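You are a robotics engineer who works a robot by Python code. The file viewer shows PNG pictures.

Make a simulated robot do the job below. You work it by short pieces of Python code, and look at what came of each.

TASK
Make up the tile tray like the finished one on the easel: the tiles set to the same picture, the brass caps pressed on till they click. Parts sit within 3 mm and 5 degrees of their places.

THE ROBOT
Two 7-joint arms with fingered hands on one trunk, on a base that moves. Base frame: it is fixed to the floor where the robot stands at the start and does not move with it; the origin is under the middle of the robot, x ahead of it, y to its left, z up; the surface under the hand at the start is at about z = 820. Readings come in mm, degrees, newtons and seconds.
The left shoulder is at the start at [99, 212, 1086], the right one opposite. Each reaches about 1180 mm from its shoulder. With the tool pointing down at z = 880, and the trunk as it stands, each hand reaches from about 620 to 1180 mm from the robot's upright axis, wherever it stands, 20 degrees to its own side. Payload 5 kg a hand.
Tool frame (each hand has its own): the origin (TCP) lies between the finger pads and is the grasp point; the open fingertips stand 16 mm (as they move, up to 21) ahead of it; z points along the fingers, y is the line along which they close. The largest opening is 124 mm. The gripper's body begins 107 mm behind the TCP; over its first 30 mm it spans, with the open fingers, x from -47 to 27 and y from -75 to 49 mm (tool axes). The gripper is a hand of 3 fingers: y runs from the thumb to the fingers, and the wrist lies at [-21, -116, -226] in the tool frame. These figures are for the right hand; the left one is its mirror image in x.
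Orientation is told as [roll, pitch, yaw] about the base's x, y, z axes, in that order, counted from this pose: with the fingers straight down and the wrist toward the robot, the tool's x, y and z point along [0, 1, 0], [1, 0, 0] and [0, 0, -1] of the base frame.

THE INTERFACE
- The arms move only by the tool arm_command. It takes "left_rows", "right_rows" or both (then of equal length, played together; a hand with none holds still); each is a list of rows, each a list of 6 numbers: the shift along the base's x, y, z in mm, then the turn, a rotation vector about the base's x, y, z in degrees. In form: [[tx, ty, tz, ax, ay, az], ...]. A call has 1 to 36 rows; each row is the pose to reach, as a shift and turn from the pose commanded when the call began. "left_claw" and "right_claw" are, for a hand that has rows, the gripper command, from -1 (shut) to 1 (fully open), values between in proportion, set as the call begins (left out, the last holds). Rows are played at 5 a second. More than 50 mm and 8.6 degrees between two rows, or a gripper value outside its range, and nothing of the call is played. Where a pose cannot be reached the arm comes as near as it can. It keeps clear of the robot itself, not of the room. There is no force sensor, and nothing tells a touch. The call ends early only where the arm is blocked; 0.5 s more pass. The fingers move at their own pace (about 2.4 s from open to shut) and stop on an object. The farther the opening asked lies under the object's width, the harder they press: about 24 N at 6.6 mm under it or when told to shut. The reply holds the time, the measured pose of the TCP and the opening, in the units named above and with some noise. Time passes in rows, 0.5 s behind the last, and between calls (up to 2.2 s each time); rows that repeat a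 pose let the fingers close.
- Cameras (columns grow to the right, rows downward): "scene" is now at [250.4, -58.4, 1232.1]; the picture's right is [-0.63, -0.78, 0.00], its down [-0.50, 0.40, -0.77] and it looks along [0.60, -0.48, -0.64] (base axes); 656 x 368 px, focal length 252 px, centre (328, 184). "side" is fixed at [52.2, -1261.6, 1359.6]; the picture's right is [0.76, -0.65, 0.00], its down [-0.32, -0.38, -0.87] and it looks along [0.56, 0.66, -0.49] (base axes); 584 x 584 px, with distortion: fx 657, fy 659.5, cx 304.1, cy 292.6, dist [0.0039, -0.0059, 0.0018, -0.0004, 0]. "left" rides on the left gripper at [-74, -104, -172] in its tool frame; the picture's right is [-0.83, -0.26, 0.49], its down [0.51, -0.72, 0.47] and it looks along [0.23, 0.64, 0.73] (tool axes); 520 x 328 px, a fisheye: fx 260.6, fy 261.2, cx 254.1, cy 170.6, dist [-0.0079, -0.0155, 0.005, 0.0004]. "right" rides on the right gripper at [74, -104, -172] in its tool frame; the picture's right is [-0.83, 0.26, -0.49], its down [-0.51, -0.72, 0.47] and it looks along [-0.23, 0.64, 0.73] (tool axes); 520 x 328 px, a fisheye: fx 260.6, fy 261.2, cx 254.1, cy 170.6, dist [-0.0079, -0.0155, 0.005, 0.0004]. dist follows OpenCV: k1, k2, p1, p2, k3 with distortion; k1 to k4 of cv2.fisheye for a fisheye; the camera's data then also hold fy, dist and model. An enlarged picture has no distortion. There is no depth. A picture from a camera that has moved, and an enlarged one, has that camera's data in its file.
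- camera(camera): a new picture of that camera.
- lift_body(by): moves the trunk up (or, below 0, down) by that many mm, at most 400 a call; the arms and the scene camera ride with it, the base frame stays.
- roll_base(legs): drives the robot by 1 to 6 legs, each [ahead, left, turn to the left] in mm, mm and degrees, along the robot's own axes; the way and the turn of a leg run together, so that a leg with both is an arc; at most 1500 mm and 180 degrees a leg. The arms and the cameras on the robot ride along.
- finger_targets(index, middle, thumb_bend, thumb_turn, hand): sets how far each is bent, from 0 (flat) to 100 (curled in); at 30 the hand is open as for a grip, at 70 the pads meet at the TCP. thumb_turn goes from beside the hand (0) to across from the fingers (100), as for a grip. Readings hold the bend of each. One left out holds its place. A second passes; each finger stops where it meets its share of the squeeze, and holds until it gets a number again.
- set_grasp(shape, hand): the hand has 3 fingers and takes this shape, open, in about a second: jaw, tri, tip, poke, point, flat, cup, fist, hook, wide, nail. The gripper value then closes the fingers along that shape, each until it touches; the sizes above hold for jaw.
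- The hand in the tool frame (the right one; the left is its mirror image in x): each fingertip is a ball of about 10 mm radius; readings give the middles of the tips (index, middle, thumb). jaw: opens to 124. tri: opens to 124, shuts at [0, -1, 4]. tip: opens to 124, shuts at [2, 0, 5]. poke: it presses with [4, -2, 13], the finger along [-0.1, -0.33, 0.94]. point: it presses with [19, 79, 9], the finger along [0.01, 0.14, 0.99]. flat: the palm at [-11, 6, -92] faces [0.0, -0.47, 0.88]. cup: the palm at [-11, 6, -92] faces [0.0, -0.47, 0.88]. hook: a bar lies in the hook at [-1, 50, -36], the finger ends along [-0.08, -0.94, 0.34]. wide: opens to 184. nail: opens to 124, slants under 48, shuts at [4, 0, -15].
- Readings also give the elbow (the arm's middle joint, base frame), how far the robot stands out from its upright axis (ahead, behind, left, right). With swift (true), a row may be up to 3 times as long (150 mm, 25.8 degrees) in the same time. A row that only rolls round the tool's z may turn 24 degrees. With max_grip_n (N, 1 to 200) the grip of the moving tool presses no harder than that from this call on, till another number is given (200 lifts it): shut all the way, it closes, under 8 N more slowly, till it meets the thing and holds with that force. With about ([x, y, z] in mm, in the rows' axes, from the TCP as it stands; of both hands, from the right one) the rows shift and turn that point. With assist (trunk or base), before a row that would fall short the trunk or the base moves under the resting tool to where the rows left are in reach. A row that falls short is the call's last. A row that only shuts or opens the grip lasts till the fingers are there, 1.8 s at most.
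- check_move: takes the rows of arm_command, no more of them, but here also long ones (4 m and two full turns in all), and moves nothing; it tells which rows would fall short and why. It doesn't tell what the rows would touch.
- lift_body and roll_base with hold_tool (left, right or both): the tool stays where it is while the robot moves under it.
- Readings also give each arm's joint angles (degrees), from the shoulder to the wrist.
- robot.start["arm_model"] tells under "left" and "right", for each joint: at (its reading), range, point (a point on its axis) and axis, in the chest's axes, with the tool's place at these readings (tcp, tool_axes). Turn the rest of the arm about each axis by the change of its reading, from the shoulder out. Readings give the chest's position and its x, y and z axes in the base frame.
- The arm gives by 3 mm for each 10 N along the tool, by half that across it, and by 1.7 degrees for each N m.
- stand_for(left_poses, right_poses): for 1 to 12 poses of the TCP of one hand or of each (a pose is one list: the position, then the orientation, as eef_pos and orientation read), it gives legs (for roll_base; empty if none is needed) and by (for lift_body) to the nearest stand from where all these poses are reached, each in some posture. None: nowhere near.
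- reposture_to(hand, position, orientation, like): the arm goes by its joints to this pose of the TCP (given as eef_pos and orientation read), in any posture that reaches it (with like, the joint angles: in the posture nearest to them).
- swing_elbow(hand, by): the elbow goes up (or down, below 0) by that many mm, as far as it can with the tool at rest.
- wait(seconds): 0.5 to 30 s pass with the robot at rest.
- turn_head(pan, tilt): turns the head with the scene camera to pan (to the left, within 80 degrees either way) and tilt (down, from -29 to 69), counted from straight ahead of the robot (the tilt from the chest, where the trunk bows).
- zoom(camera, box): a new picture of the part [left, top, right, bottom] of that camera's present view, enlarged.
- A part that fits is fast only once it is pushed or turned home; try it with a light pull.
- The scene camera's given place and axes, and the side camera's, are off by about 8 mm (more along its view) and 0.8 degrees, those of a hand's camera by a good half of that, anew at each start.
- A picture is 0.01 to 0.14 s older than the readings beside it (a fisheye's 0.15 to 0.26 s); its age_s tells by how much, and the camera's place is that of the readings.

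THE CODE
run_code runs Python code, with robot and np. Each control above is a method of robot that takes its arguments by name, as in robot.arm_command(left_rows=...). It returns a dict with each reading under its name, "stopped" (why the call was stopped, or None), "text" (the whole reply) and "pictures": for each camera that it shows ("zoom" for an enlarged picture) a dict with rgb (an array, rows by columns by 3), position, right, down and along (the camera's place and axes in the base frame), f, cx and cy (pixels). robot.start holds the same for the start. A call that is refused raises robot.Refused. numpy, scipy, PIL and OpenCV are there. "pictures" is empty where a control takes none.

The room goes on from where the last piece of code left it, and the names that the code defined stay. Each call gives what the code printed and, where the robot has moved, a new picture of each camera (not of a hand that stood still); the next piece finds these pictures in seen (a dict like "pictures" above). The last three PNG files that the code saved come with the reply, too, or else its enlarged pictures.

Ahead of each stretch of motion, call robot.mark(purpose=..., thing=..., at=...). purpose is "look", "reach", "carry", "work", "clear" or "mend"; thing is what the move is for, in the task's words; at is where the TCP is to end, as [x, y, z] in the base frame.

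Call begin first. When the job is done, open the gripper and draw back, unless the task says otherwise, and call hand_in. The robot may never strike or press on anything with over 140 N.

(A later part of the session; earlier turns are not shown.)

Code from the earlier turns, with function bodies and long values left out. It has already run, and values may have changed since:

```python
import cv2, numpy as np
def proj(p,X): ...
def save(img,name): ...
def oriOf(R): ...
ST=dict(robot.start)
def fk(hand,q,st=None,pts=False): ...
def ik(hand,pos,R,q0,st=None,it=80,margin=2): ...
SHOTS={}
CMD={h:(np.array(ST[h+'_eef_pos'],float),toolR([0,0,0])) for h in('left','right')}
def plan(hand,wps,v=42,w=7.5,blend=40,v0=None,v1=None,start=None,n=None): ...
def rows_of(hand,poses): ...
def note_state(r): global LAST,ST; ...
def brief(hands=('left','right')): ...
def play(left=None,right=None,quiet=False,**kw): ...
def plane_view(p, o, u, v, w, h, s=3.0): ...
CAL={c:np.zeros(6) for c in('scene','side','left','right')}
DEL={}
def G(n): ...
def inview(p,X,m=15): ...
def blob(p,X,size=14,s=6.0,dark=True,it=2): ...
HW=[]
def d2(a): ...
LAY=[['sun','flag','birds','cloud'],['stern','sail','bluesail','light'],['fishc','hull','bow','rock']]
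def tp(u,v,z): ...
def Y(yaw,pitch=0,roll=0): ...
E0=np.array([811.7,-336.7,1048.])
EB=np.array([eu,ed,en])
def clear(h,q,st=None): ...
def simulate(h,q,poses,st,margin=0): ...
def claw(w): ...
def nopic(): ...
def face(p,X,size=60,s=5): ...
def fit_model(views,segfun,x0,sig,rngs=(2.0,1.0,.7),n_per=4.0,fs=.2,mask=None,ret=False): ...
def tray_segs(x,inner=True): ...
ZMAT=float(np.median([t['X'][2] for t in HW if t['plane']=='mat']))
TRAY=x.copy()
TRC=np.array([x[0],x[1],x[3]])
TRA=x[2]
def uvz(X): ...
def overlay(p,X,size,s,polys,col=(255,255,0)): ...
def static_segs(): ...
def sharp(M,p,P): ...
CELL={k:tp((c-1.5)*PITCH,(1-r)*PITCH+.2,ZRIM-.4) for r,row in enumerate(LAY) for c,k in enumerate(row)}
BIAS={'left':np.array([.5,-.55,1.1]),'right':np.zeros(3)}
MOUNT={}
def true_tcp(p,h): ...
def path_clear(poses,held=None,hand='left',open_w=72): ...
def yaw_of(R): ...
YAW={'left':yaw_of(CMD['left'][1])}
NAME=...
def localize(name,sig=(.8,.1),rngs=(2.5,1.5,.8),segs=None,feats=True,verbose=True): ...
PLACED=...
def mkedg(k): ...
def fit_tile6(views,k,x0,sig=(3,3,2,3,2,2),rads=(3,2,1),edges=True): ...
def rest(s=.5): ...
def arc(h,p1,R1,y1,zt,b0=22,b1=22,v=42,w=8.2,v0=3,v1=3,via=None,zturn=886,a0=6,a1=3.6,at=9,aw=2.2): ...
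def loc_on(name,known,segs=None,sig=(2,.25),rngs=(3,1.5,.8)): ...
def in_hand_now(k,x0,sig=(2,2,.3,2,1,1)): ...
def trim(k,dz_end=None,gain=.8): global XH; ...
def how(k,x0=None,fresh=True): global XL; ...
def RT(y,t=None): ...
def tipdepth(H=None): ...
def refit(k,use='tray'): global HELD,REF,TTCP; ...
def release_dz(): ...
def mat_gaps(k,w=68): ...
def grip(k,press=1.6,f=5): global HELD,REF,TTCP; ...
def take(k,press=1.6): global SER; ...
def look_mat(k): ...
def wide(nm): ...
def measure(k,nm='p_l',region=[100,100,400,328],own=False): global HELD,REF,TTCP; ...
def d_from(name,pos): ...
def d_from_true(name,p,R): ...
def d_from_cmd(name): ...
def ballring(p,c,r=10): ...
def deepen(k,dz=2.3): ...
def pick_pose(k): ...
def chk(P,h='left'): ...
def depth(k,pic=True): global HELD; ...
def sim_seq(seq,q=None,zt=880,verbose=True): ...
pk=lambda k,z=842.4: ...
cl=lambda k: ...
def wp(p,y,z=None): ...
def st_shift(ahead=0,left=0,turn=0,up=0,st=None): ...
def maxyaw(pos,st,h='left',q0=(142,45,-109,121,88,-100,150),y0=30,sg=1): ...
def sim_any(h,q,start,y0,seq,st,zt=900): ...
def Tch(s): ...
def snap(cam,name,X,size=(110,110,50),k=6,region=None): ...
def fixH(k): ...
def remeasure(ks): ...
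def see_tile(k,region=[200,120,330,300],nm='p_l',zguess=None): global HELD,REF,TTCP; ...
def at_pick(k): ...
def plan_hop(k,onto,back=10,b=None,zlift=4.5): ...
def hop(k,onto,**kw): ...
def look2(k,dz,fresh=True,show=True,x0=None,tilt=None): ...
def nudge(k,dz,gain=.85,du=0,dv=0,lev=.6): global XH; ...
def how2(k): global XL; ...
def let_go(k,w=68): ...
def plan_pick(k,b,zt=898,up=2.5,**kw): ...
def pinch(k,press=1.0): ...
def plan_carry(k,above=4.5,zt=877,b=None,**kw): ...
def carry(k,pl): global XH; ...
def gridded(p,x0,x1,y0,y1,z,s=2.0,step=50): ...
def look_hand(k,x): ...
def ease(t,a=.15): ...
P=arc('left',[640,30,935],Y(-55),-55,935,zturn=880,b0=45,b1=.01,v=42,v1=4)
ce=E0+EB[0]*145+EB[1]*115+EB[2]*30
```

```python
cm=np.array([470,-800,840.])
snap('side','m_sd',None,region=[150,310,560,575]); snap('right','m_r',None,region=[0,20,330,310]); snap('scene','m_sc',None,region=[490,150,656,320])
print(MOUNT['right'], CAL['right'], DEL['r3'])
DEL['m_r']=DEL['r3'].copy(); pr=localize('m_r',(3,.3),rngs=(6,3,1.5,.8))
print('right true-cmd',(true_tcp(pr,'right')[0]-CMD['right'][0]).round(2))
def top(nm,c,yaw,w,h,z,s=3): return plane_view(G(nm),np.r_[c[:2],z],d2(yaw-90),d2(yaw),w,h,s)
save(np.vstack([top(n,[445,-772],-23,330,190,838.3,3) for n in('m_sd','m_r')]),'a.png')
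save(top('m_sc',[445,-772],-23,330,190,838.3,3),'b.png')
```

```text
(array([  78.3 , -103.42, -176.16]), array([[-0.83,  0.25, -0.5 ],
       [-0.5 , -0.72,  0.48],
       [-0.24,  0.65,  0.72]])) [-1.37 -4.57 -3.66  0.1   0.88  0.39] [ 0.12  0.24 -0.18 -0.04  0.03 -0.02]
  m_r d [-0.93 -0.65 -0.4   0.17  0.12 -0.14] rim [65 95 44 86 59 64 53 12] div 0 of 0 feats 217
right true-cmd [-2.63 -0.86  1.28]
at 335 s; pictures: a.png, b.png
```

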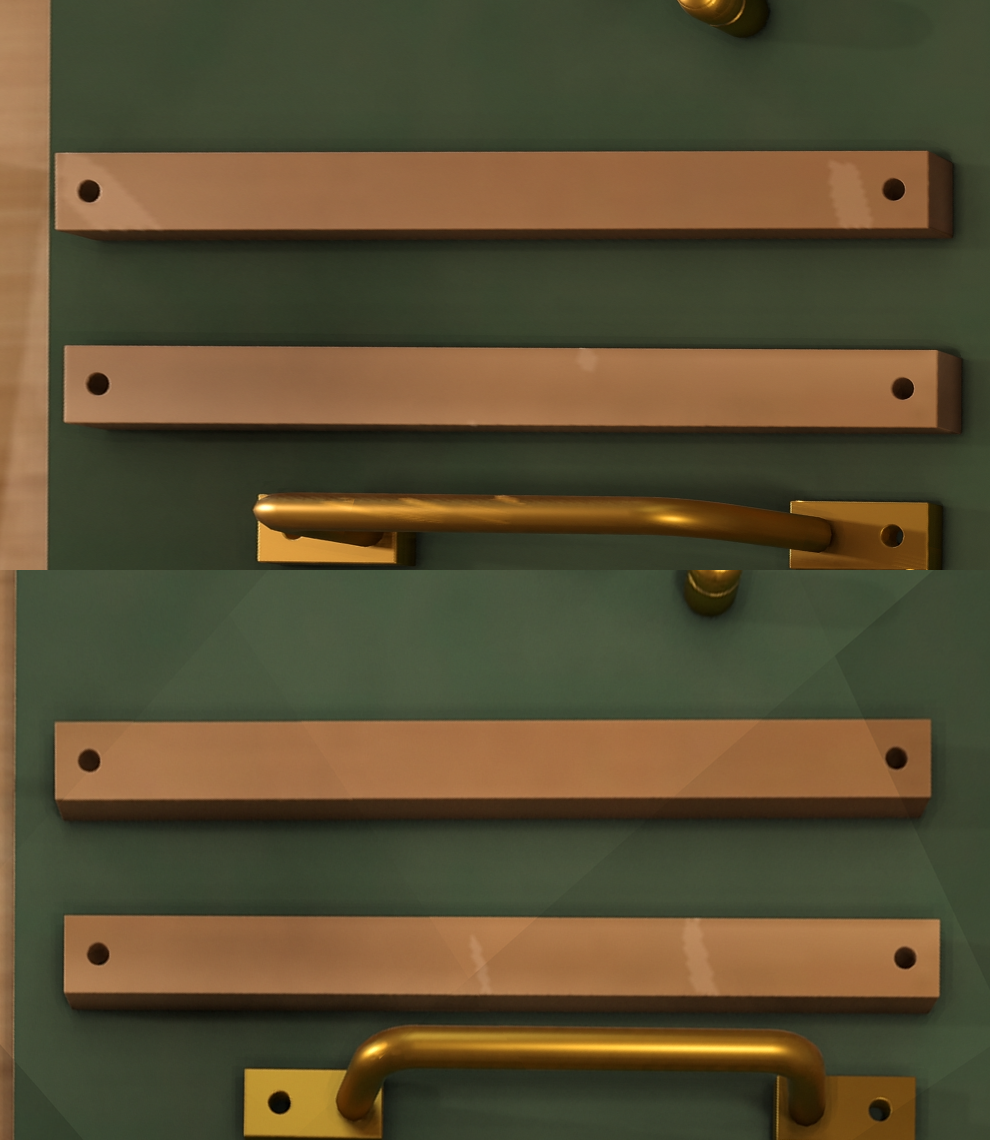

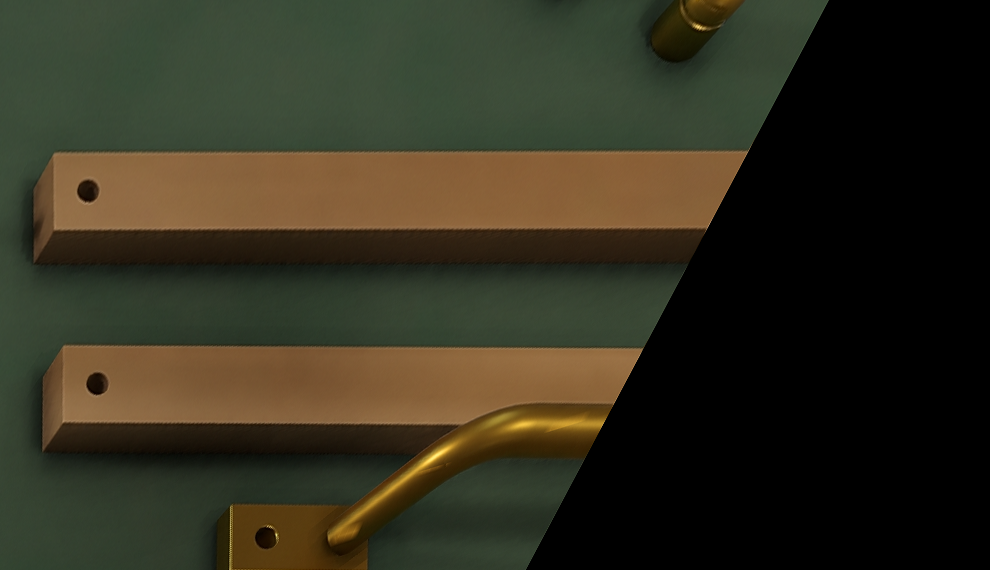

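```python
def rect_segs(x):
    c=np.array([x[0],x[1],x[3]]); u=d2(x[2]-90); v=d2(x[2]); hu,hv=x[4:6]; S=[]
    for sg in(1,-1):
        S.append((c+sg*hu*u-hv*v,c+sg*hu*u+hv*v,sg*u,{})); S.append((c+sg*hv*v-hu*u,c+sg*hv*v+hu*u,sg*v,{}))
    return S
VS_=[G('m_sd'),G('m_sc')]; STRIP={}
for nm,(a,b) in dict(s1=(0,1),s2=(2,3)).items():
    A,B=HW[a]['X'],HW[b]['X']; c=(A+B)/2; yaw=np.degrees(np.arctan2(*(A-B)[1::-1]))-90
    x,info=fit_model(VS_,rect_segs,[c[0],c[1],yaw,838.3,145.5,13],[2,2,1,1,1,1],rngs=(2,1,.7),mask=lambda p,P:sharp(SHOTS[p['name']],p,P)); print(nm,x.round(2),info['cnt'],info['med'].__round__(2)); STRIP[nm]=x
    for s in(-1,1):
        X=np.r_[x[:2],x[3]]+d2(x[2]-90)*s*134.3
        for v in VS_:
            if inview(v,X,20): Xb,d=blob(v,X); print('   hole',v['cam'],((Xb-np.r_[x[:2],x[3]])@np.c_[d2(x[2]-90),d2(x[2])]).round(2),d)
save(np.vstack([top(n,[358,-766],-23.8,260,100,834.2,3.5) for n in('m_sd','m_r','m_sc')]),'a.png')
save(np.vstack([top(n,[616,-874],-23.3,260,100,834.2,3.5) for n in('m_sd','m_r','m_sc')]),'b.png')
CAP0=[np.array(c+(836,),float) for c in((633,-727),(540,-848),(505,-875),(275,-853))]
save(np.vstack([np.hstack([face(G(n),c,50,5) for c in CAP0]) for n in('m_sd','m_r','m_sc')]),'c.png')
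```

```text
s1 [ 474.53 -783.16  -22.88  838.3   145.74   12.89] [[ 6 72  6 72]
 [ 0 58  6 54]] 0.02
   hole side [-134.04   -0.04] (7.1, 7.4)
   hole scene [-134.4     0.08] (6.9, 7.3)
   hole side [134.19  -0.03] (7.2, 7.3)
s2 [ 413.26 -760.39  -23.33  838.26  145.72   12.89] [[ 6 72  6 72]
 [ 0 48  6 37]] 0.02
   hole side [-134.12   -0.01] (7.4, 7.4)
   hole scene [-134.35    0.11] (6.8, 7.4)
   hole side [134.22  -0.05] (7.2, 7.3)
at 335 s; pictures: a.png, b.png, c.png
```

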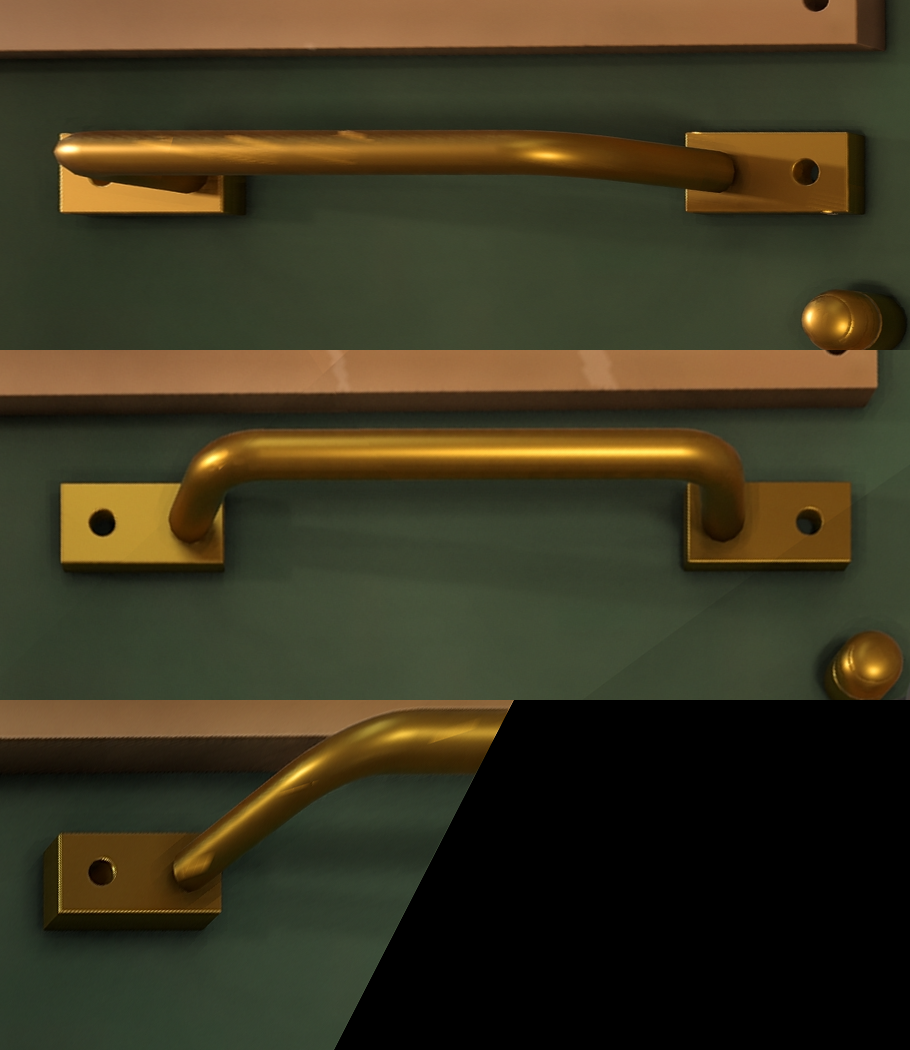

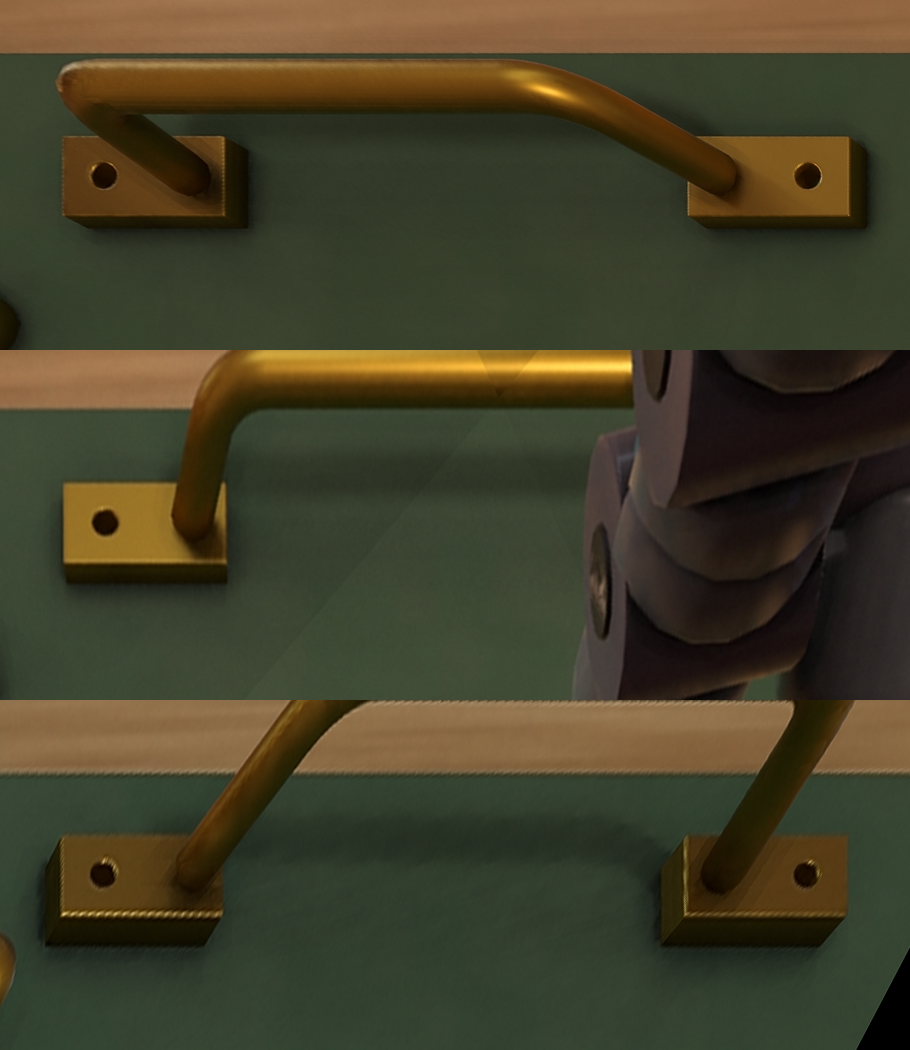

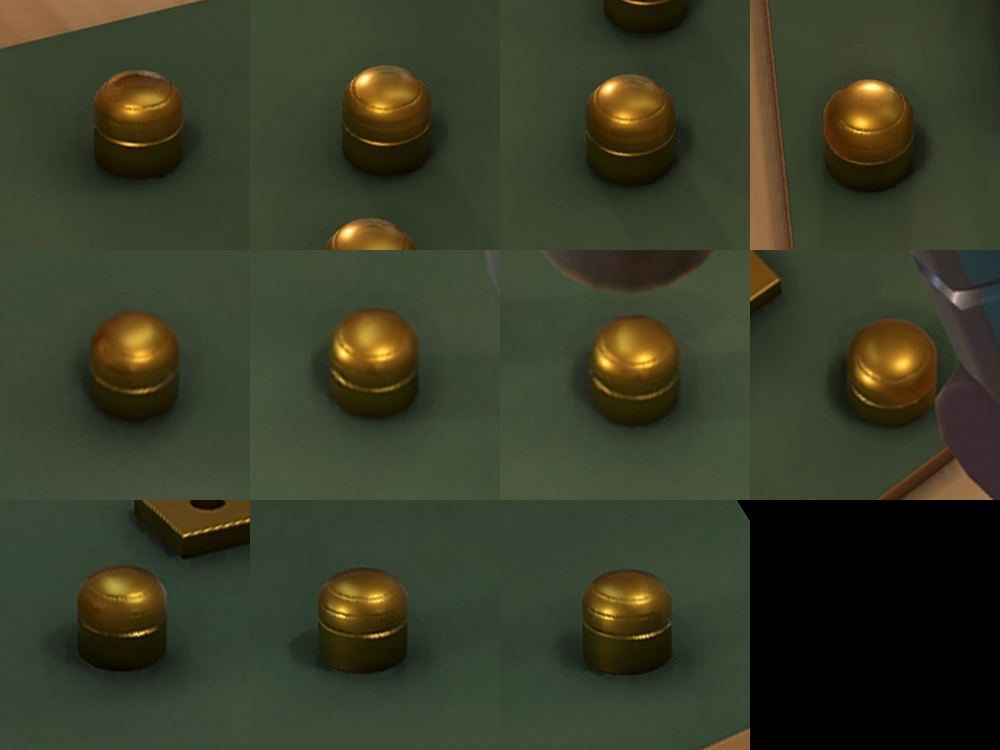

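```python
def handle_segs(x):
    c=np.array([x[0],x[1],x[3]]); u=d2(x[2]-90); v=d2(x[2]); uo,ui,hv=x[4:7]; S=[]
    for s in(1,-1):
        S.append((c+s*uo*u-hv*v,c+s*uo*u+hv*v,s*u,{}))
        for sg in(1,-1): S.append((c+sg*hv*v+s*ui*u,c+sg*hv*v+s*uo*u,sg*v,{}))
    return S
HAND={}
for nm,(a,b) in dict(h1=(4,5),h2=(6,7)).items():
    A,B=HW[a]['X'],HW[b]['X']; c=(A+B)/2; yaw=np.degrees(np.arctan2(*(A-B)[1::-1]))-90
    x,info=fit_model(VS_,handle_segs,[c[0],c[1],yaw,834.2,112.5,66.5,11.3],[2,2,1,1,1,.01,1],rngs=(1.5,1,.7),n_per=2,mask=lambda p,P:sharp(SHOTS[p['name']],p,P)); print(nm,x.round(2),info['cnt']); HAND[nm]=x
for nm,off,wd in(('m_sc',(873-742)/3.5,(774-709)/3.5),('m_r',(523-454)/3.5,(479-429)/3.5)):
    p=G(nm); x=HAND['h2']; L=-(p['position']-np.r_[x[:2],x[3]])@d2(x[2]); H=p['position'][2]-834.2; h=off*H/(L+off); print(nm,'bar axis above the feet',round(h,1),'dia',round(wd*(H-h)/H*H/np.hypot(H,L+off),1))
def cap_outline(p,c,r=8.9,hc=12,ht=17.5,n=60):
    """silhouette points of a cap standing at c"""
    prof=[(r,0),(r,hc)]+[(r-(r*.75)*(1-np.cos(a)),hc+(ht-hc)*np.sin(a)) for a in np.linspace(0,np.pi/2,8)]
    t=np.linspace(0,2*np.pi,n); W=np.vstack([np.c_[c[0]+a*np.cos(t),c[1]+a*np.sin(t),np.full(n,c[2]+h)] for a,h in prof])
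    uv=proj(p,W).astype(np.float32); return W[cv2.convexHull(uv,returnPoints=False).ravel()]
# centres by the yellow silhouettes
def cap_sil(p,c,size=40,s=6):
    im=face(p,c,size,s).astype(np.float32); im=cv2.GaussianBlur(im,(0,0),1.0); m=((im[...,0]-im[...,2])>(im[...,1]-im[...,2])*.93)&(im[...,2]<.75*im[...,1]+0)|(im[...,0]>im[...,1])
    nl,lab,stt,cen=cv2.connectedComponentsWithStats(cv2.morphologyEx(m.astype(np.uint8),cv2.MORPH_OPEN,np.ones((3,3))))
    k=lab[size*s//2,size*s//2]; x,y,w,h,_=stt[k]; return (x+w/2)/s-size/2,size/2-(y+h/2)/s,w/s,h/s
CAPS=[]
for c in CAP0:
    O=[];D_=[]
    for nm in('m_sd','m_sc','m_r'):
        p=G(nm)
        if not inview(p,c,30): continue
        a,b,w,h=cap_sil(p,c); d=c-p['position']; d/=np.linalg.norm(d); u=np.cross(d,[0,0,1.]); u/=np.linalg.norm(u); v=np.cross(u,d); X=c+a*u+b*v
        dd=X-p['position']; Xp=p['position']+dd*(836-p['position'][2])/dd[2]
        print(nm,Xp.round(1),'w,h',round(w,1),round(h,1),'elev',round(np.degrees(np.arcsin(-d[2])),1))
```

```text
h1 [ 615.85 -873.89  -23.33  834.07  112.49   66.5    11.44] [[11 22 22 10 16 22]
 [11 17 22 11 18 22]]
h2 [ 359.06 -765.87  -23.82  833.91  112.57   66.5    11.42] [[11 23 23  9  3 23]
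 [ 0  0  0 11 22 23]]
m_sc bar axis above the feet 34.4 dia 11.5
m_r bar axis above the feet 34.9 dia 11.5
m_sd [ 634.9 -728.9  836. ] w,h 18.7 22.2 elev 33.6
m_sc [ 635.4 -729.   836. ] w,h 17.8 21.3 elev 29.3
m_r [ 635.3 -729.4  836. ] w,h 18.7 22.7 elev 43.1
m_sd [ 542.6 -848.9  836. ] w,h 18.3 22.5 elev 39.3
m_sc [ 543.  -848.6  836. ] w,h 18.0 21.2 elev 27.7
m_r [ 543.  -849.5  836. ] w,h 18.2 22.5 elev 45.8
m_sd [ 504.7 -876.8  836. ] w,h 18.3 22.5 elev 41.4
m_sc [ 505.2 -876.5  836. ] w,h 18.0 21.0 elev 27.4
m_r [ 504.9 -877.4  836. ] w,h 18.7 22.7 elev 46.8
m_sd [ 272.7 -854.6  836. ] w,h 18.8 22.8 elev 48.5
m_r [ 268.8 -856.1  836. ] w,h 26.2 40.0 elev 60.8
at 335 s; pictures: none, as the robot has not moved
```

```python
CAPS=[np.array(c,float) for c in([635.2,-729.0,ZMAT],[542.9,-848.8,ZMAT],[505.0,-876.7,ZMAT],[272.9,-854.7,ZMAT])]
NAME.update(s1='wooden strip',s2='wooden strip',h1='brass handle',h2='brass handle',cap='brass cap')
BIAS['right']=np.array([-1.5,-1.0,.5])
x=STRIP['s1']; pre=np.r_[x[:2],930]
qg,e=ik('right',pre,Y(x[2]),[135,69,-100,106,68,-58,42],ST); print(qg.round(),e)
q0=np.array(ST['right_joint angles'])
for t in np.linspace(0,1,9):
    q=q0+(qg-q0)*t; p,R,Pj,A=fk('right',q,ST,True); print(round(t,2),p.round(),oriOf(R).round(),Pj[3].round(),np.round(clear('right',q,ST)))
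# the other way: by rows
P=plan('right',[(pre,Y(x[2]))]); print(len(P),simulate('right',q0,P,ST))
```

```text
[139.  69. -98. 106.  73. -63.  40.] 0.007673374892135707
0.0 [ 247. -729. 1110.] [ -0.   0. -14.] [-253. -779. 1120.] [437. 240.]
0.12 [ 257. -757. 1081.] [  4.  -0. -18.] [-256. -779. 1095.] [435. 215.]
0.25 [ 277. -775. 1048.] [  8.  -0. -21.] [-248. -781. 1070.] [423. 190.]
0.38 [ 308. -781. 1015.] [ 11.  -0. -23.] [-228. -787. 1050.] [400. 170.]
0.5 [ 347. -778.  985.] [ 13.   0. -23.] [-199. -795. 1040.] [367. 160.]
0.62 [ 389. -769.  961.] [ 13.   1. -23.] [-164. -803. 1042.] [320. 162.]
0.75 [ 428. -761.  943.] [ 11.   1. -22.] [-129. -809. 1059.] [278. 179.]
0.88 [ 458. -763.  932.] [  6.   1. -22.] [ -99. -813. 1090.] [252. 210.]
1.0 [ 475. -783.  930.] [  0.  -0. -23.] [ -80. -812. 1133.] [252. 253.]
11 (array([-13.42, 117.02,  45.72, 106.03,  80.02, -49.26,  43.51]), 0.2, 252, 242, 5)
at 335 s; pictures: none, as the robot has not moved
```

```python
x=STRIP['s1']; pre=np.r_[x[:2],905]-BIAS['right']; qg,e=ik('right',pre,Y(x[2]),qg,ST)
robot.mark(purpose='reach',thing='wooden strip',at=[475,-783,828])
r=robot.set_grasp(shape='nail',hand='right'); note_state(r); print(r['right_fingertips'],r['right_gripper_width'],r['right_bend'])
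r=robot.reposture_to(hand='right',position=pre.round(1).tolist(),orientation=[0,0,round(x[2],2)],like=qg.round(1).tolist()); 
CMD['right']=(pre.round(1),Y(round(x[2],2))); YAW['right']=x[2]; note_state(r); print(r['stopped']); brief(['right']); print(r['right_fingertips'],r['right_elbow'])
```

```text
[[0.0, 71.6, 3.5], [-13.4, -4.1, -50.6], [0.1, -71.4, 1.7]] 116.0 [31.0, 90.0, 30.0, 97.0]
None
t=343.9 right pos [477.2, -781.9, 904.8] ori [0.4, -0.2, -22.6] w 116.0 | err [1.2 0.3 0.3] [ 0.3 -0.3  0.3] q [-46, 111, 85, 106, 71, -61, 40]
[[0.0, 71.6, 3.5], [-12.7, -3.4, -56.2], [0.1, -71.4, 1.7]] [-79.8, -814.3, 1114.0]
at 344 s; pictures: scene, right, side
```

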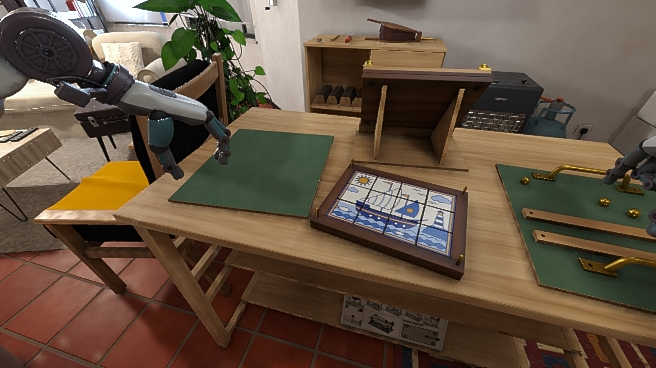

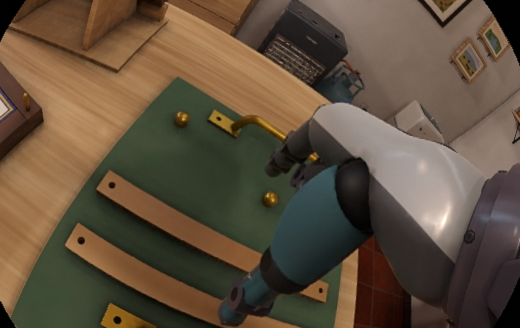

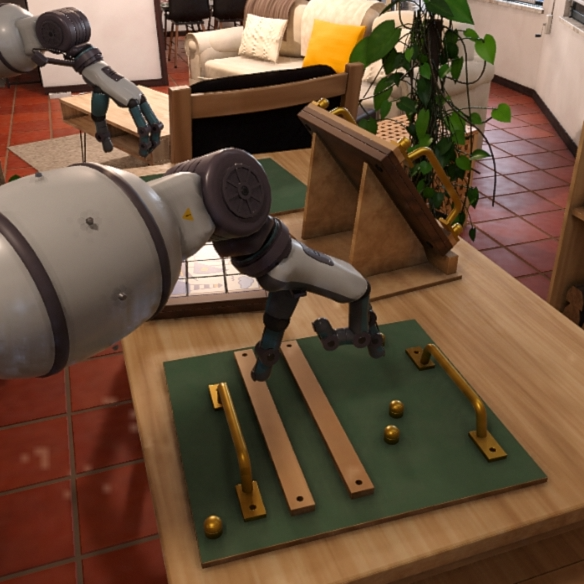

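```python
print(r['text'][:300]); print(ST['right_joint angles'])
def chk_pose(W):
    r=robot.check_move(right_rows=rows_of('right',W)); print('  ',r['text'].split('\n')[0][:600])
for nm,p,y in (('far',tp(0,100.6,865),-30.7),('near',tp(0,-100.6,865),-30.7),('left end',tp(-134.3,0,905),59.3),('far left',tp(-134.3,100.6,885),40),('near left',tp(-134.3,-100.6,885),40)):
    print(nm); chk_pose([(np.r_[np.array(p)[:2],930],Y(y)),(np.array(p),Y(y))])
nopic()
```

```text
t: 343.9
left_eef_pos: [638.5, 28.2, 938.3]
left_orientation: [0.3, 0.0, -54.8]
left_gripper_width: 65.5
left_shape: jaw
left_bend: [49.0, 49.0, 49.0, 100.0]
left_fingertips: [[-9.1, 42.2, 5.8], [16.4, 41.4, 4.9], [-0.3, -43.9, 4.1]]
left_joint angles: [150.1, 93.5, -103.1, 123.9, 93.5, -62.9, 1.7]

[-45.7, 111.2, 84.7, 106.3, 70.9, -61.4, 40.3]
far
   right hand would fall short: row 1, 2 (row 1: joint 2 at its end (1 is at the shoulder); short by 48.0 mm and 1.0 degrees; another posture of the arm reaches the last pose; with assist the robot looks for a place from which the rows are in reach)
near
   right hand would fall short: row 1, 2 (row 1: joint 2 at its end (1 is at the shoulder); short by 37.0 mm and 0.0 degrees; another posture of the arm reaches the last pose; with assist the robot looks for a place from which the rows are in reach)
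left end
   right hand would fall short: row 1, 2 (row 1: joint 2 at its end (1 is at the shoulder); short by 98.0 mm and 15.0 degrees; another posture of the arm reaches the last pose; with assist the robot looks for a place from which the rows are in reach)
far left
   right hand would fall short: row 1, 2 (row 1: joint 2 at its end (1 is at the shoulder); short by 126.0 mm and 14.0 degrees; another posture of the arm reaches the last pose; with assist the robot looks for a place from which the rows are in reach)
near left
   right hand would fall short: row 1, 2 (row 1: joint 2 at its end (1 is at the shoulder); short by 81.0 mm and 8.0 degrees; another posture of the arm reaches the last pose; with assist the robot looks for a place from which the rows are in reach)
at 346 s; pictures: scene, side, n.png
```

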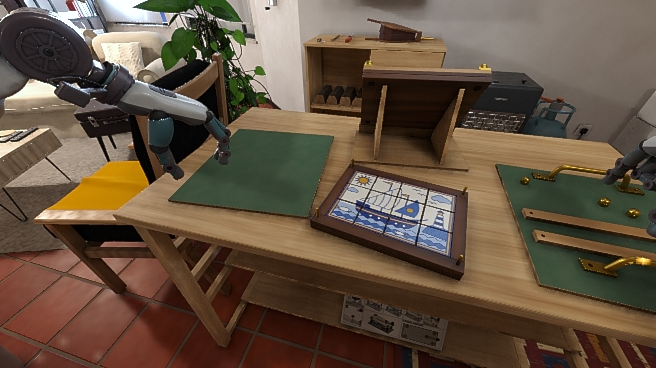

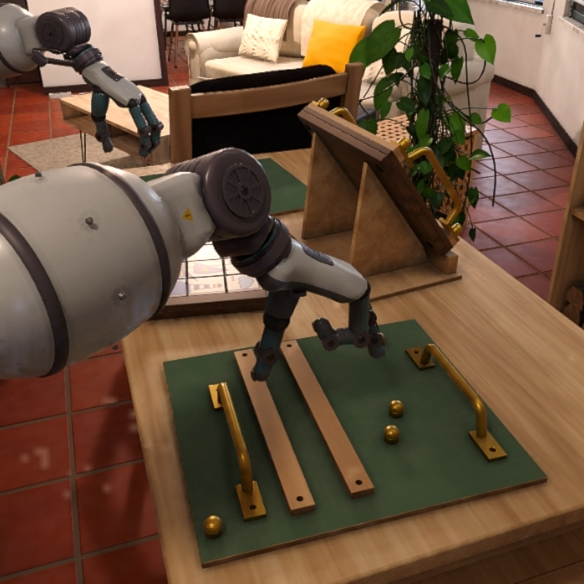

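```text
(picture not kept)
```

```python
RS=[('s1',[474.5,-783.5,830],-23),('far',tp(0,100.6,850),-30.7),('s2',[413.5,-760.5,830],-23),('near',tp(0,-100.6,850),-30.7),('h1',[616,-874.5,872],-23),('left end',tp(-134.3,0,905),59.3),('h2',[358,-766,872],-23),('right end',tp(134.3,0,905),59.3),
    ('cap',[633,-727,830],40),('far left',tp(-134.3,100.6,866),59),('cap',[540,-848,830],40),('far right',tp(134.3,100.6,866),59),('cap',[505,-875,830],40),('near left',tp(-134.3,-100.6,866),59),('cap',[275,-853,830],20),('near right',tp(134.3,-100.6,866),59)]
for a,l,t in ((0,0,16),(0,0,20)):
    s=st_shift(a,l,t,0); print('stand',a,l,t)
    q,e=ik('left',*CMD['left'],ST['left_joint angles'],s); print(' left held',q.round(),round(e,1),fk('left',q,s,True)[2][3].round(),ST['left_elbow'])
    q,e=ik('right',*CMD['right'],ST['right_joint angles'],s); print(' right held',q.round(),round(e,1),fk('right',q,s,True)[2][3].round())
    sim_any('right',q,CMD['right'],YAW['right'],RS,s,915)
q0=np.array(ST['right_joint angles']); qg=q0+[180,0,-180,0,0,0,0]; qg[1]=180-q0[1]
for t in np.linspace(0,1,7):
    q=q0+(qg-q0)*t; p,R,Pj,A=fk('right',q,ST,True); print(round(t,2),p.round(),oriOf(R).round())
```

```text
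stand 0 0 16
 left held [ 147.   69. -105.  117.   97.  -53.    2.] 0.1 [ 320.  487. 1152.] [321.2, 476.6, 1082.9]
 right held [-43.  87.  85. 113.  70. -65.  37.] 0.2 [ -78. -802. 1088.]
  s1           yaw   -23 err 0.2 easel 230 table 180 jump 2 q [-48.  87.  80. 113.  65. -57.  41.]
  far          yaw   -31 err 0.3 easel 30 table 183 jump 6 q [-49. 130.  82. 114.  54. -83.  89.]
  s2           yaw   -23 err 0.3 easel 32 table 179 jump 6 q [-46.  80.  79. 121.  63. -58.  42.]
  near         yaw   -31 err 0.3 easel 212 table 182 jump 7 q [-48. 132.  82. 139.  55. -99. 111.]
  h1           yaw   -23 err 0.3 easel 117 table 206 jump 6 q [-48. 104.  84.  84.  76. -55.  26.]
  left end     yaw    59 err 0.2 easel 36 table 221 jump 4 q [-49. 136.  89. 105.  99. -55.  -9.]
  h2           yaw   -23 err 0.3 easel 128 table 185 jump 5 q [-44.  72.  84. 125.  69. -63.  36.]
  right end    yaw    59 err 0.3 easel 192 table 185 jump 7 q [-44. 105.  84. 116. 113. -60. -32.]
  cap          yaw    40 err 0.3 easel 47 table 182 jump 6 q [-52. 111.  83.  80. 118. -58. -48.]
  far left     yaw    59 err 0.3 easel 16 table 185 jump 3 q [-48. 140.  82.  90. 109. -51. -25.]
  cap          yaw    40 err 0.3 easel 24 table 181 jump 4 q [-52. 102.  83.  74. 124. -65. -62.]
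  far right    yaw    59 err 0.2 easel 96 table 185 jump 4 q [-49. 112.  83. 100. 116. -59. -43.]
  cap          yaw    40 err 0.3 easel 96 table 181 jump 4 q [-51.  99.  82.  74. 125. -67. -65.]
  near left    yaw    59 err 0.3 easel 152 table 184 jump 5 q [-46. 135.  81. 120.  89. -47.   7.]
  cap          yaw    20 err 0.3 easel 225 table 157 jump 6 q [-38.  66.  77. 105. 108. -64. -42.]
  near right   yaw    59 err 0.2 easel 289 table 157 jump 4 q [-42.  99.  78. 131. 105. -54. -23.]
stand 0 0 20
 left held [ 146.   63. -105.  115.   98.  -52.    2.] 0.0 [ 318.  486. 1164.] [321.2, 476.6, 1082.9]
 right held [-43.  81.  86. 114.  70. -66.  36.] 0.0 [ -77. -795. 1079.]
  s1           yaw   -23 err 0.2 easel 230 table 179 jump 2 q [-47.  81.  80. 114.  65. -57.  40.]
  far          yaw   -31 err 0.3 easel 30 table 182 jump 6 q [-49. 125.  83. 116.  54. -84.  89.]
  s2           yaw   -23 err 0.3 easel 32 table 177 jump 6 q [-45.  73.  79. 122.  64. -59.  40.]
  near         yaw   -31 err 8.1 easel 211 table 180 jump 8 q [-31. 131.  63. 141.  59. -89. 118.]
  h1           yaw   -23 err 1.1 easel 117 table 221 jump 7 q [-24. 100.  56.  85.  79. -52.  27.]
  left end     yaw    59 err 0.2 easel 36 table 225 jump 4 q [-33. 132.  67. 108. 109. -43. -12.]
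  h2           yaw   -23 err 0.3 easel 128 table 74 jump 6 q [-14.  63.  65. 126.  65. -77.  28.]
  right end    yaw    59 err 0.3 easel 192 table 75 jump 7 q [-16. 101.  53. 118. 117. -56. -35.]
  cap          yaw    40 err 0.3 easel 47 table 190 jump 5 q [-29. 108.  52.  81. 129. -52. -53.]
  far left     yaw    59 err 0.2 easel 16 table 193 jump 4 q [-31. 138.  57.  92. 127. -39. -33.]
  cap          yaw    40 err 0.3 easel 24 table 186 jump 4 q [-24.  98.  50.  76. 130. -62. -65.]
  far right    yaw    59 err 0.2 easel 96 table 189 jump 4 q [-23. 109.  52. 102. 125. -52. -49.]
  cap          yaw    40 err 0.3 easel 96 table 183 jump 4 q [-21.  94.  49.  75. 128. -66. -67.]
  near left    yaw    59 err 0.3 easel 152 table 186 jump 5 q [-23. 136.  52. 122.  98. -30.   7.]
  cap          yaw    20 err 0.3 easel 225 table -1 jump 7 q [ -2.  54.  65. 105.  92. -88. -40.]
  near right   yaw    59 err 0.3 easel 289 table 0 jump 6 q [ -3.  94.  38. 133. 106. -52. -24.]
0.0 [ 476. -782.  904.] [  0.  -0. -23.]
0.17 [ 387. -886.  941.] [ -5.  -2. -32.]
0.33 [ 304. -944.  933.] [ -3.  -2. -41.]
0.5 [ 285. -943.  889.] [  3.   0. -44.]
0.67 [ 339. -894.  854.] [  9.   2. -39.]
0.83 [ 420. -826.  860.] [  9.   1. -30.]
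1.0 [ 476. -782.  903.] [  0.  -0. -23.]
at 346 s; pictures: none, as the robot has not moved
```

```python
ST_OLD=dict(ST)
robot.mark(purpose='reach',thing='wooden strip',at=[475,-783,828])
r=robot.roll_base(legs=[[0,0,15]],hold_tool='both'); note_state(r); print(r['stopped'])
r=robot.turn_head(pan=-12,tilt=38); note_state(r)
for k_ in('left_eef_pos','left_orientation','left_joint angles','left_elbow','right_eef_pos','right_orientation','right_joint angles','right_elbow','robot x, y, heading','chest position','head pan, tilt'): print(k_,ST.get(k_),'was',ST_OLD.get(k_))
```

```text
None
left_eef_pos [638.9, 29.0, 937.8] was [638.5, 28.2, 938.3]
left_orientation [0.2, -0.3, -54.7] was [0.3, 0.0, -54.8]
left_joint angles [146.1, 70.5, -103.9, 118.1, 96.3, -54.2, 3.0] was [150.1, 93.5, -103.1, 123.9, 93.5, -62.9, 1.7]
left_elbow [318.6, 488.3, 1142.9] was [321.2, 476.6, 1082.9]
right_eef_pos [477.4, -781.6, 905.4] was [477.2, -781.9, 904.8]
right_orientation [-0.1, -0.1, -22.9] was [0.4, -0.2, -22.6]
right_joint angles [-40.1, 88.8, 81.5, 112.4, 69.9, -64.6, 37.8] was [-45.7, 111.2, 84.7, 106.3, 70.9, -61.4, 40.3]
right_elbow [-78.7, -804.1, 1088.0] was [-79.8, -814.3, 1114.0]
robot x, y, heading [-75.7, -103.7, -10.4] was [-77.1, -100.7, -25.4]
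chest position [5.2, -115.1, 1101.0] was [-1.2, -137.7, 1100.4]
head pan, tilt [-12.0, 38.0] was [20.0, 38.0]
at 351 s; pictures: scene, side
```

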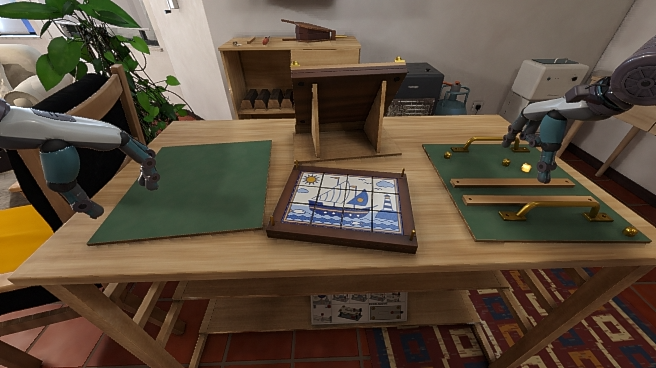

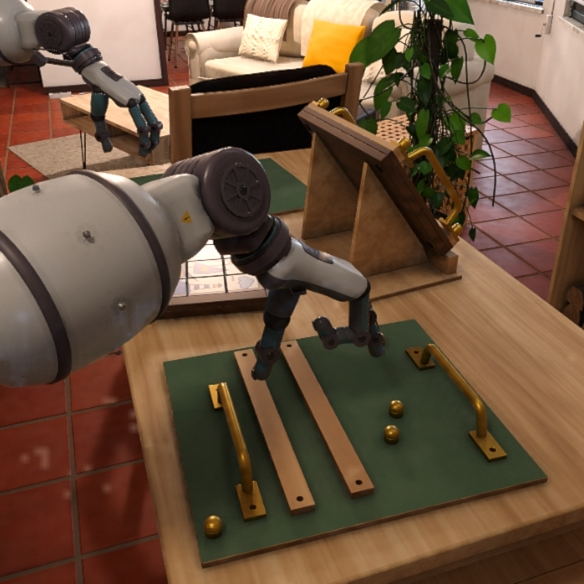

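```python
HEAD=-10.4; B0=np.array([-75.7,-103.7,0])
LOOSE={'s1','s2','h1','h2'}
def mat_segs():
    S=[]
    for k in('s1','s2'):
        if k in LOOSE: S+=rect_segs(STRIP[k])
    for k in('h1','h2'):
        if k in LOOSE: S+=handle_segs(HAND[k])
    C=[HW[i]['X'] for i in(8,9,10,11)]; c=np.mean(C,0)
    for a,b in zip(C,C[1:]+C[:1]):
        n=(a+b)/2-c; n/=np.linalg.norm(n); S.append((a,b,n,{}))
    return S
snap('scene','h_sc',None,region=[250,125,656,265]); localize('h_sc',(3,.3),rngs=(6,3,1.5,.8),segs=static_segs()+mat_segs()[:-4]); DSC=DEL['h_sc'].copy()
snap('right','h_r',None,region=[0,20,340,328]); DEL['h_r']=d_from_cmd('h_r')
pr=localize('h_r',(3,.3),rngs=(5,3,1.5,.8),segs=mat_segs(),feats=False); print('right true-cmd',(true_tcp(pr,'right')[0]-CMD['right'][0]).round(2),oriOf(true_tcp(pr,'right')[1]).round(2))
snap('left','h_l',None,region=[260,0,460,120]); DEL['h_l']=d_from_cmd('h_l'); pl_=localize('h_l',(3,.3),rngs=(8,4,2,1)); DL=DEL['h_l'].copy()
polys=[np.array([s[0],s[1]]) for s in mat_segs()]
save(np.hstack([overlay(G(n),[470,-780,835],420,1.6,polys) for n in('h_sc','h_r')]),'a.png')
save(overlay(pl_,np.r_[TRC[:2],850],360,2.5,[np.array([s[0],s[1]]) for s in static_segs()]),'b.png')
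```

```text
  h_sc d [-0.33 -0.14 -0.1  -0.02 -0.01  0.01] rim [76 96 74 95 26 79 42 11] div 482 of 511 feats 247
  h_r d [-2.1  -1.67  1.31  0.03 -0.02 -0.07] rim [ 8 59  0 70  0 68  0 52] div 223 of 260 feats 0
right true-cmd [ 0.92  0.5  -0.69] [ -0.02   0.   -22.81]
  h_l d [ 1.85  2.17 -0.21  0.02 -0.41 -0.21] rim [ 0 75 31 96  4 40  2  8] div 0 of 0 feats 223
at 360 s; pictures: a.png, b.png
```

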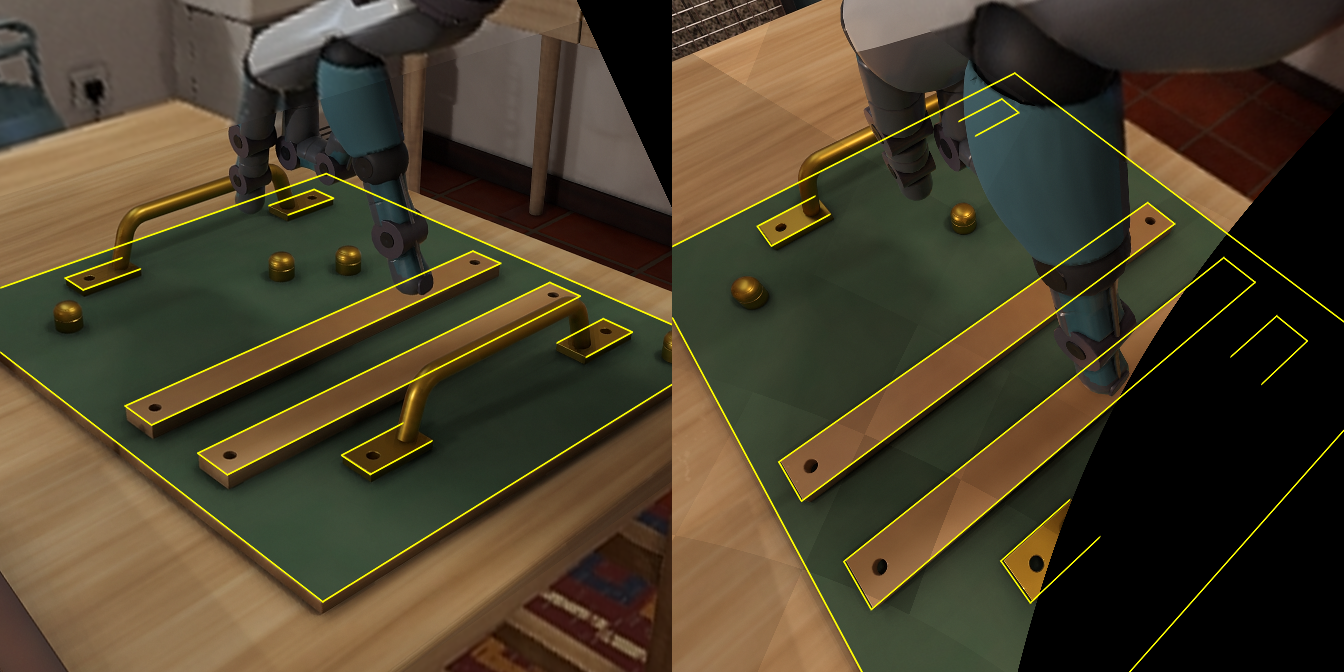

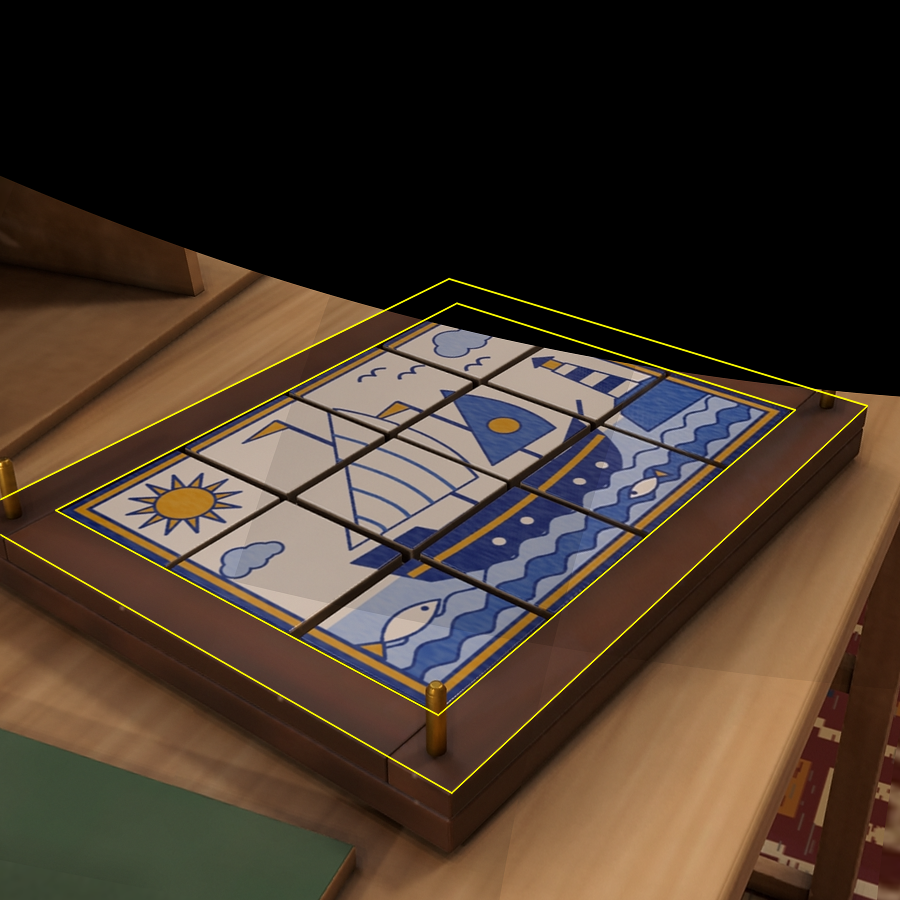

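```python
BIAS['right']=np.array([.9,.5,-.7])
x=STRIP['s1']; tgt=np.r_[x[:2],856]-BIAS['right']
P=plan('right',[(tgt,Y(x[2]))],v=10,v0=3,v1=2.5); print(len(P))
robot.mark(purpose='reach',thing='wooden strip',at=[475,-783,828])
play(right=P,right_claw=claw(38)); rest(); print(ST['right_fingertips'],ST['right_bend'],ST['right_gripper_width'])
def views(c,size=130,s=5,cams=('side','scene','right'),polys=[]):
    ims=[]
    for cam in cams:
        nm='t_'+cam; snap(cam,nm,c,(size,size,size))
        if cam=='right': DEL[nm]=d_from_cmd(nm)
        if cam=='left': DEL[nm]=DL.copy()
        ims.append(overlay(G(nm),c,size,s,polys))
    return ims
for i,im in enumerate(views(np.r_[x[:2],865],150,5)): save(im,f'v{i}.png')
```

```text
9
t=362.1 right pos [476.1, -783.6, 856.5] ori [-0.1, -0.1, -22.9] w 38.3 | err [ 2.5  0.1 -0.2] [-0.1 -0.1 -0. ] q [-42, 88, 77, 113, 67, -60, 40]
[[3.4, 29.2, -14.9], [-12.9, -4.3, -57.1], [2.6, -29.2, -15.8]] [69.0, 93.0, 50.0, 100.0] 37.6
at 363 s; pictures: scene, right, side, v0.png, v1.png, v2.png
```

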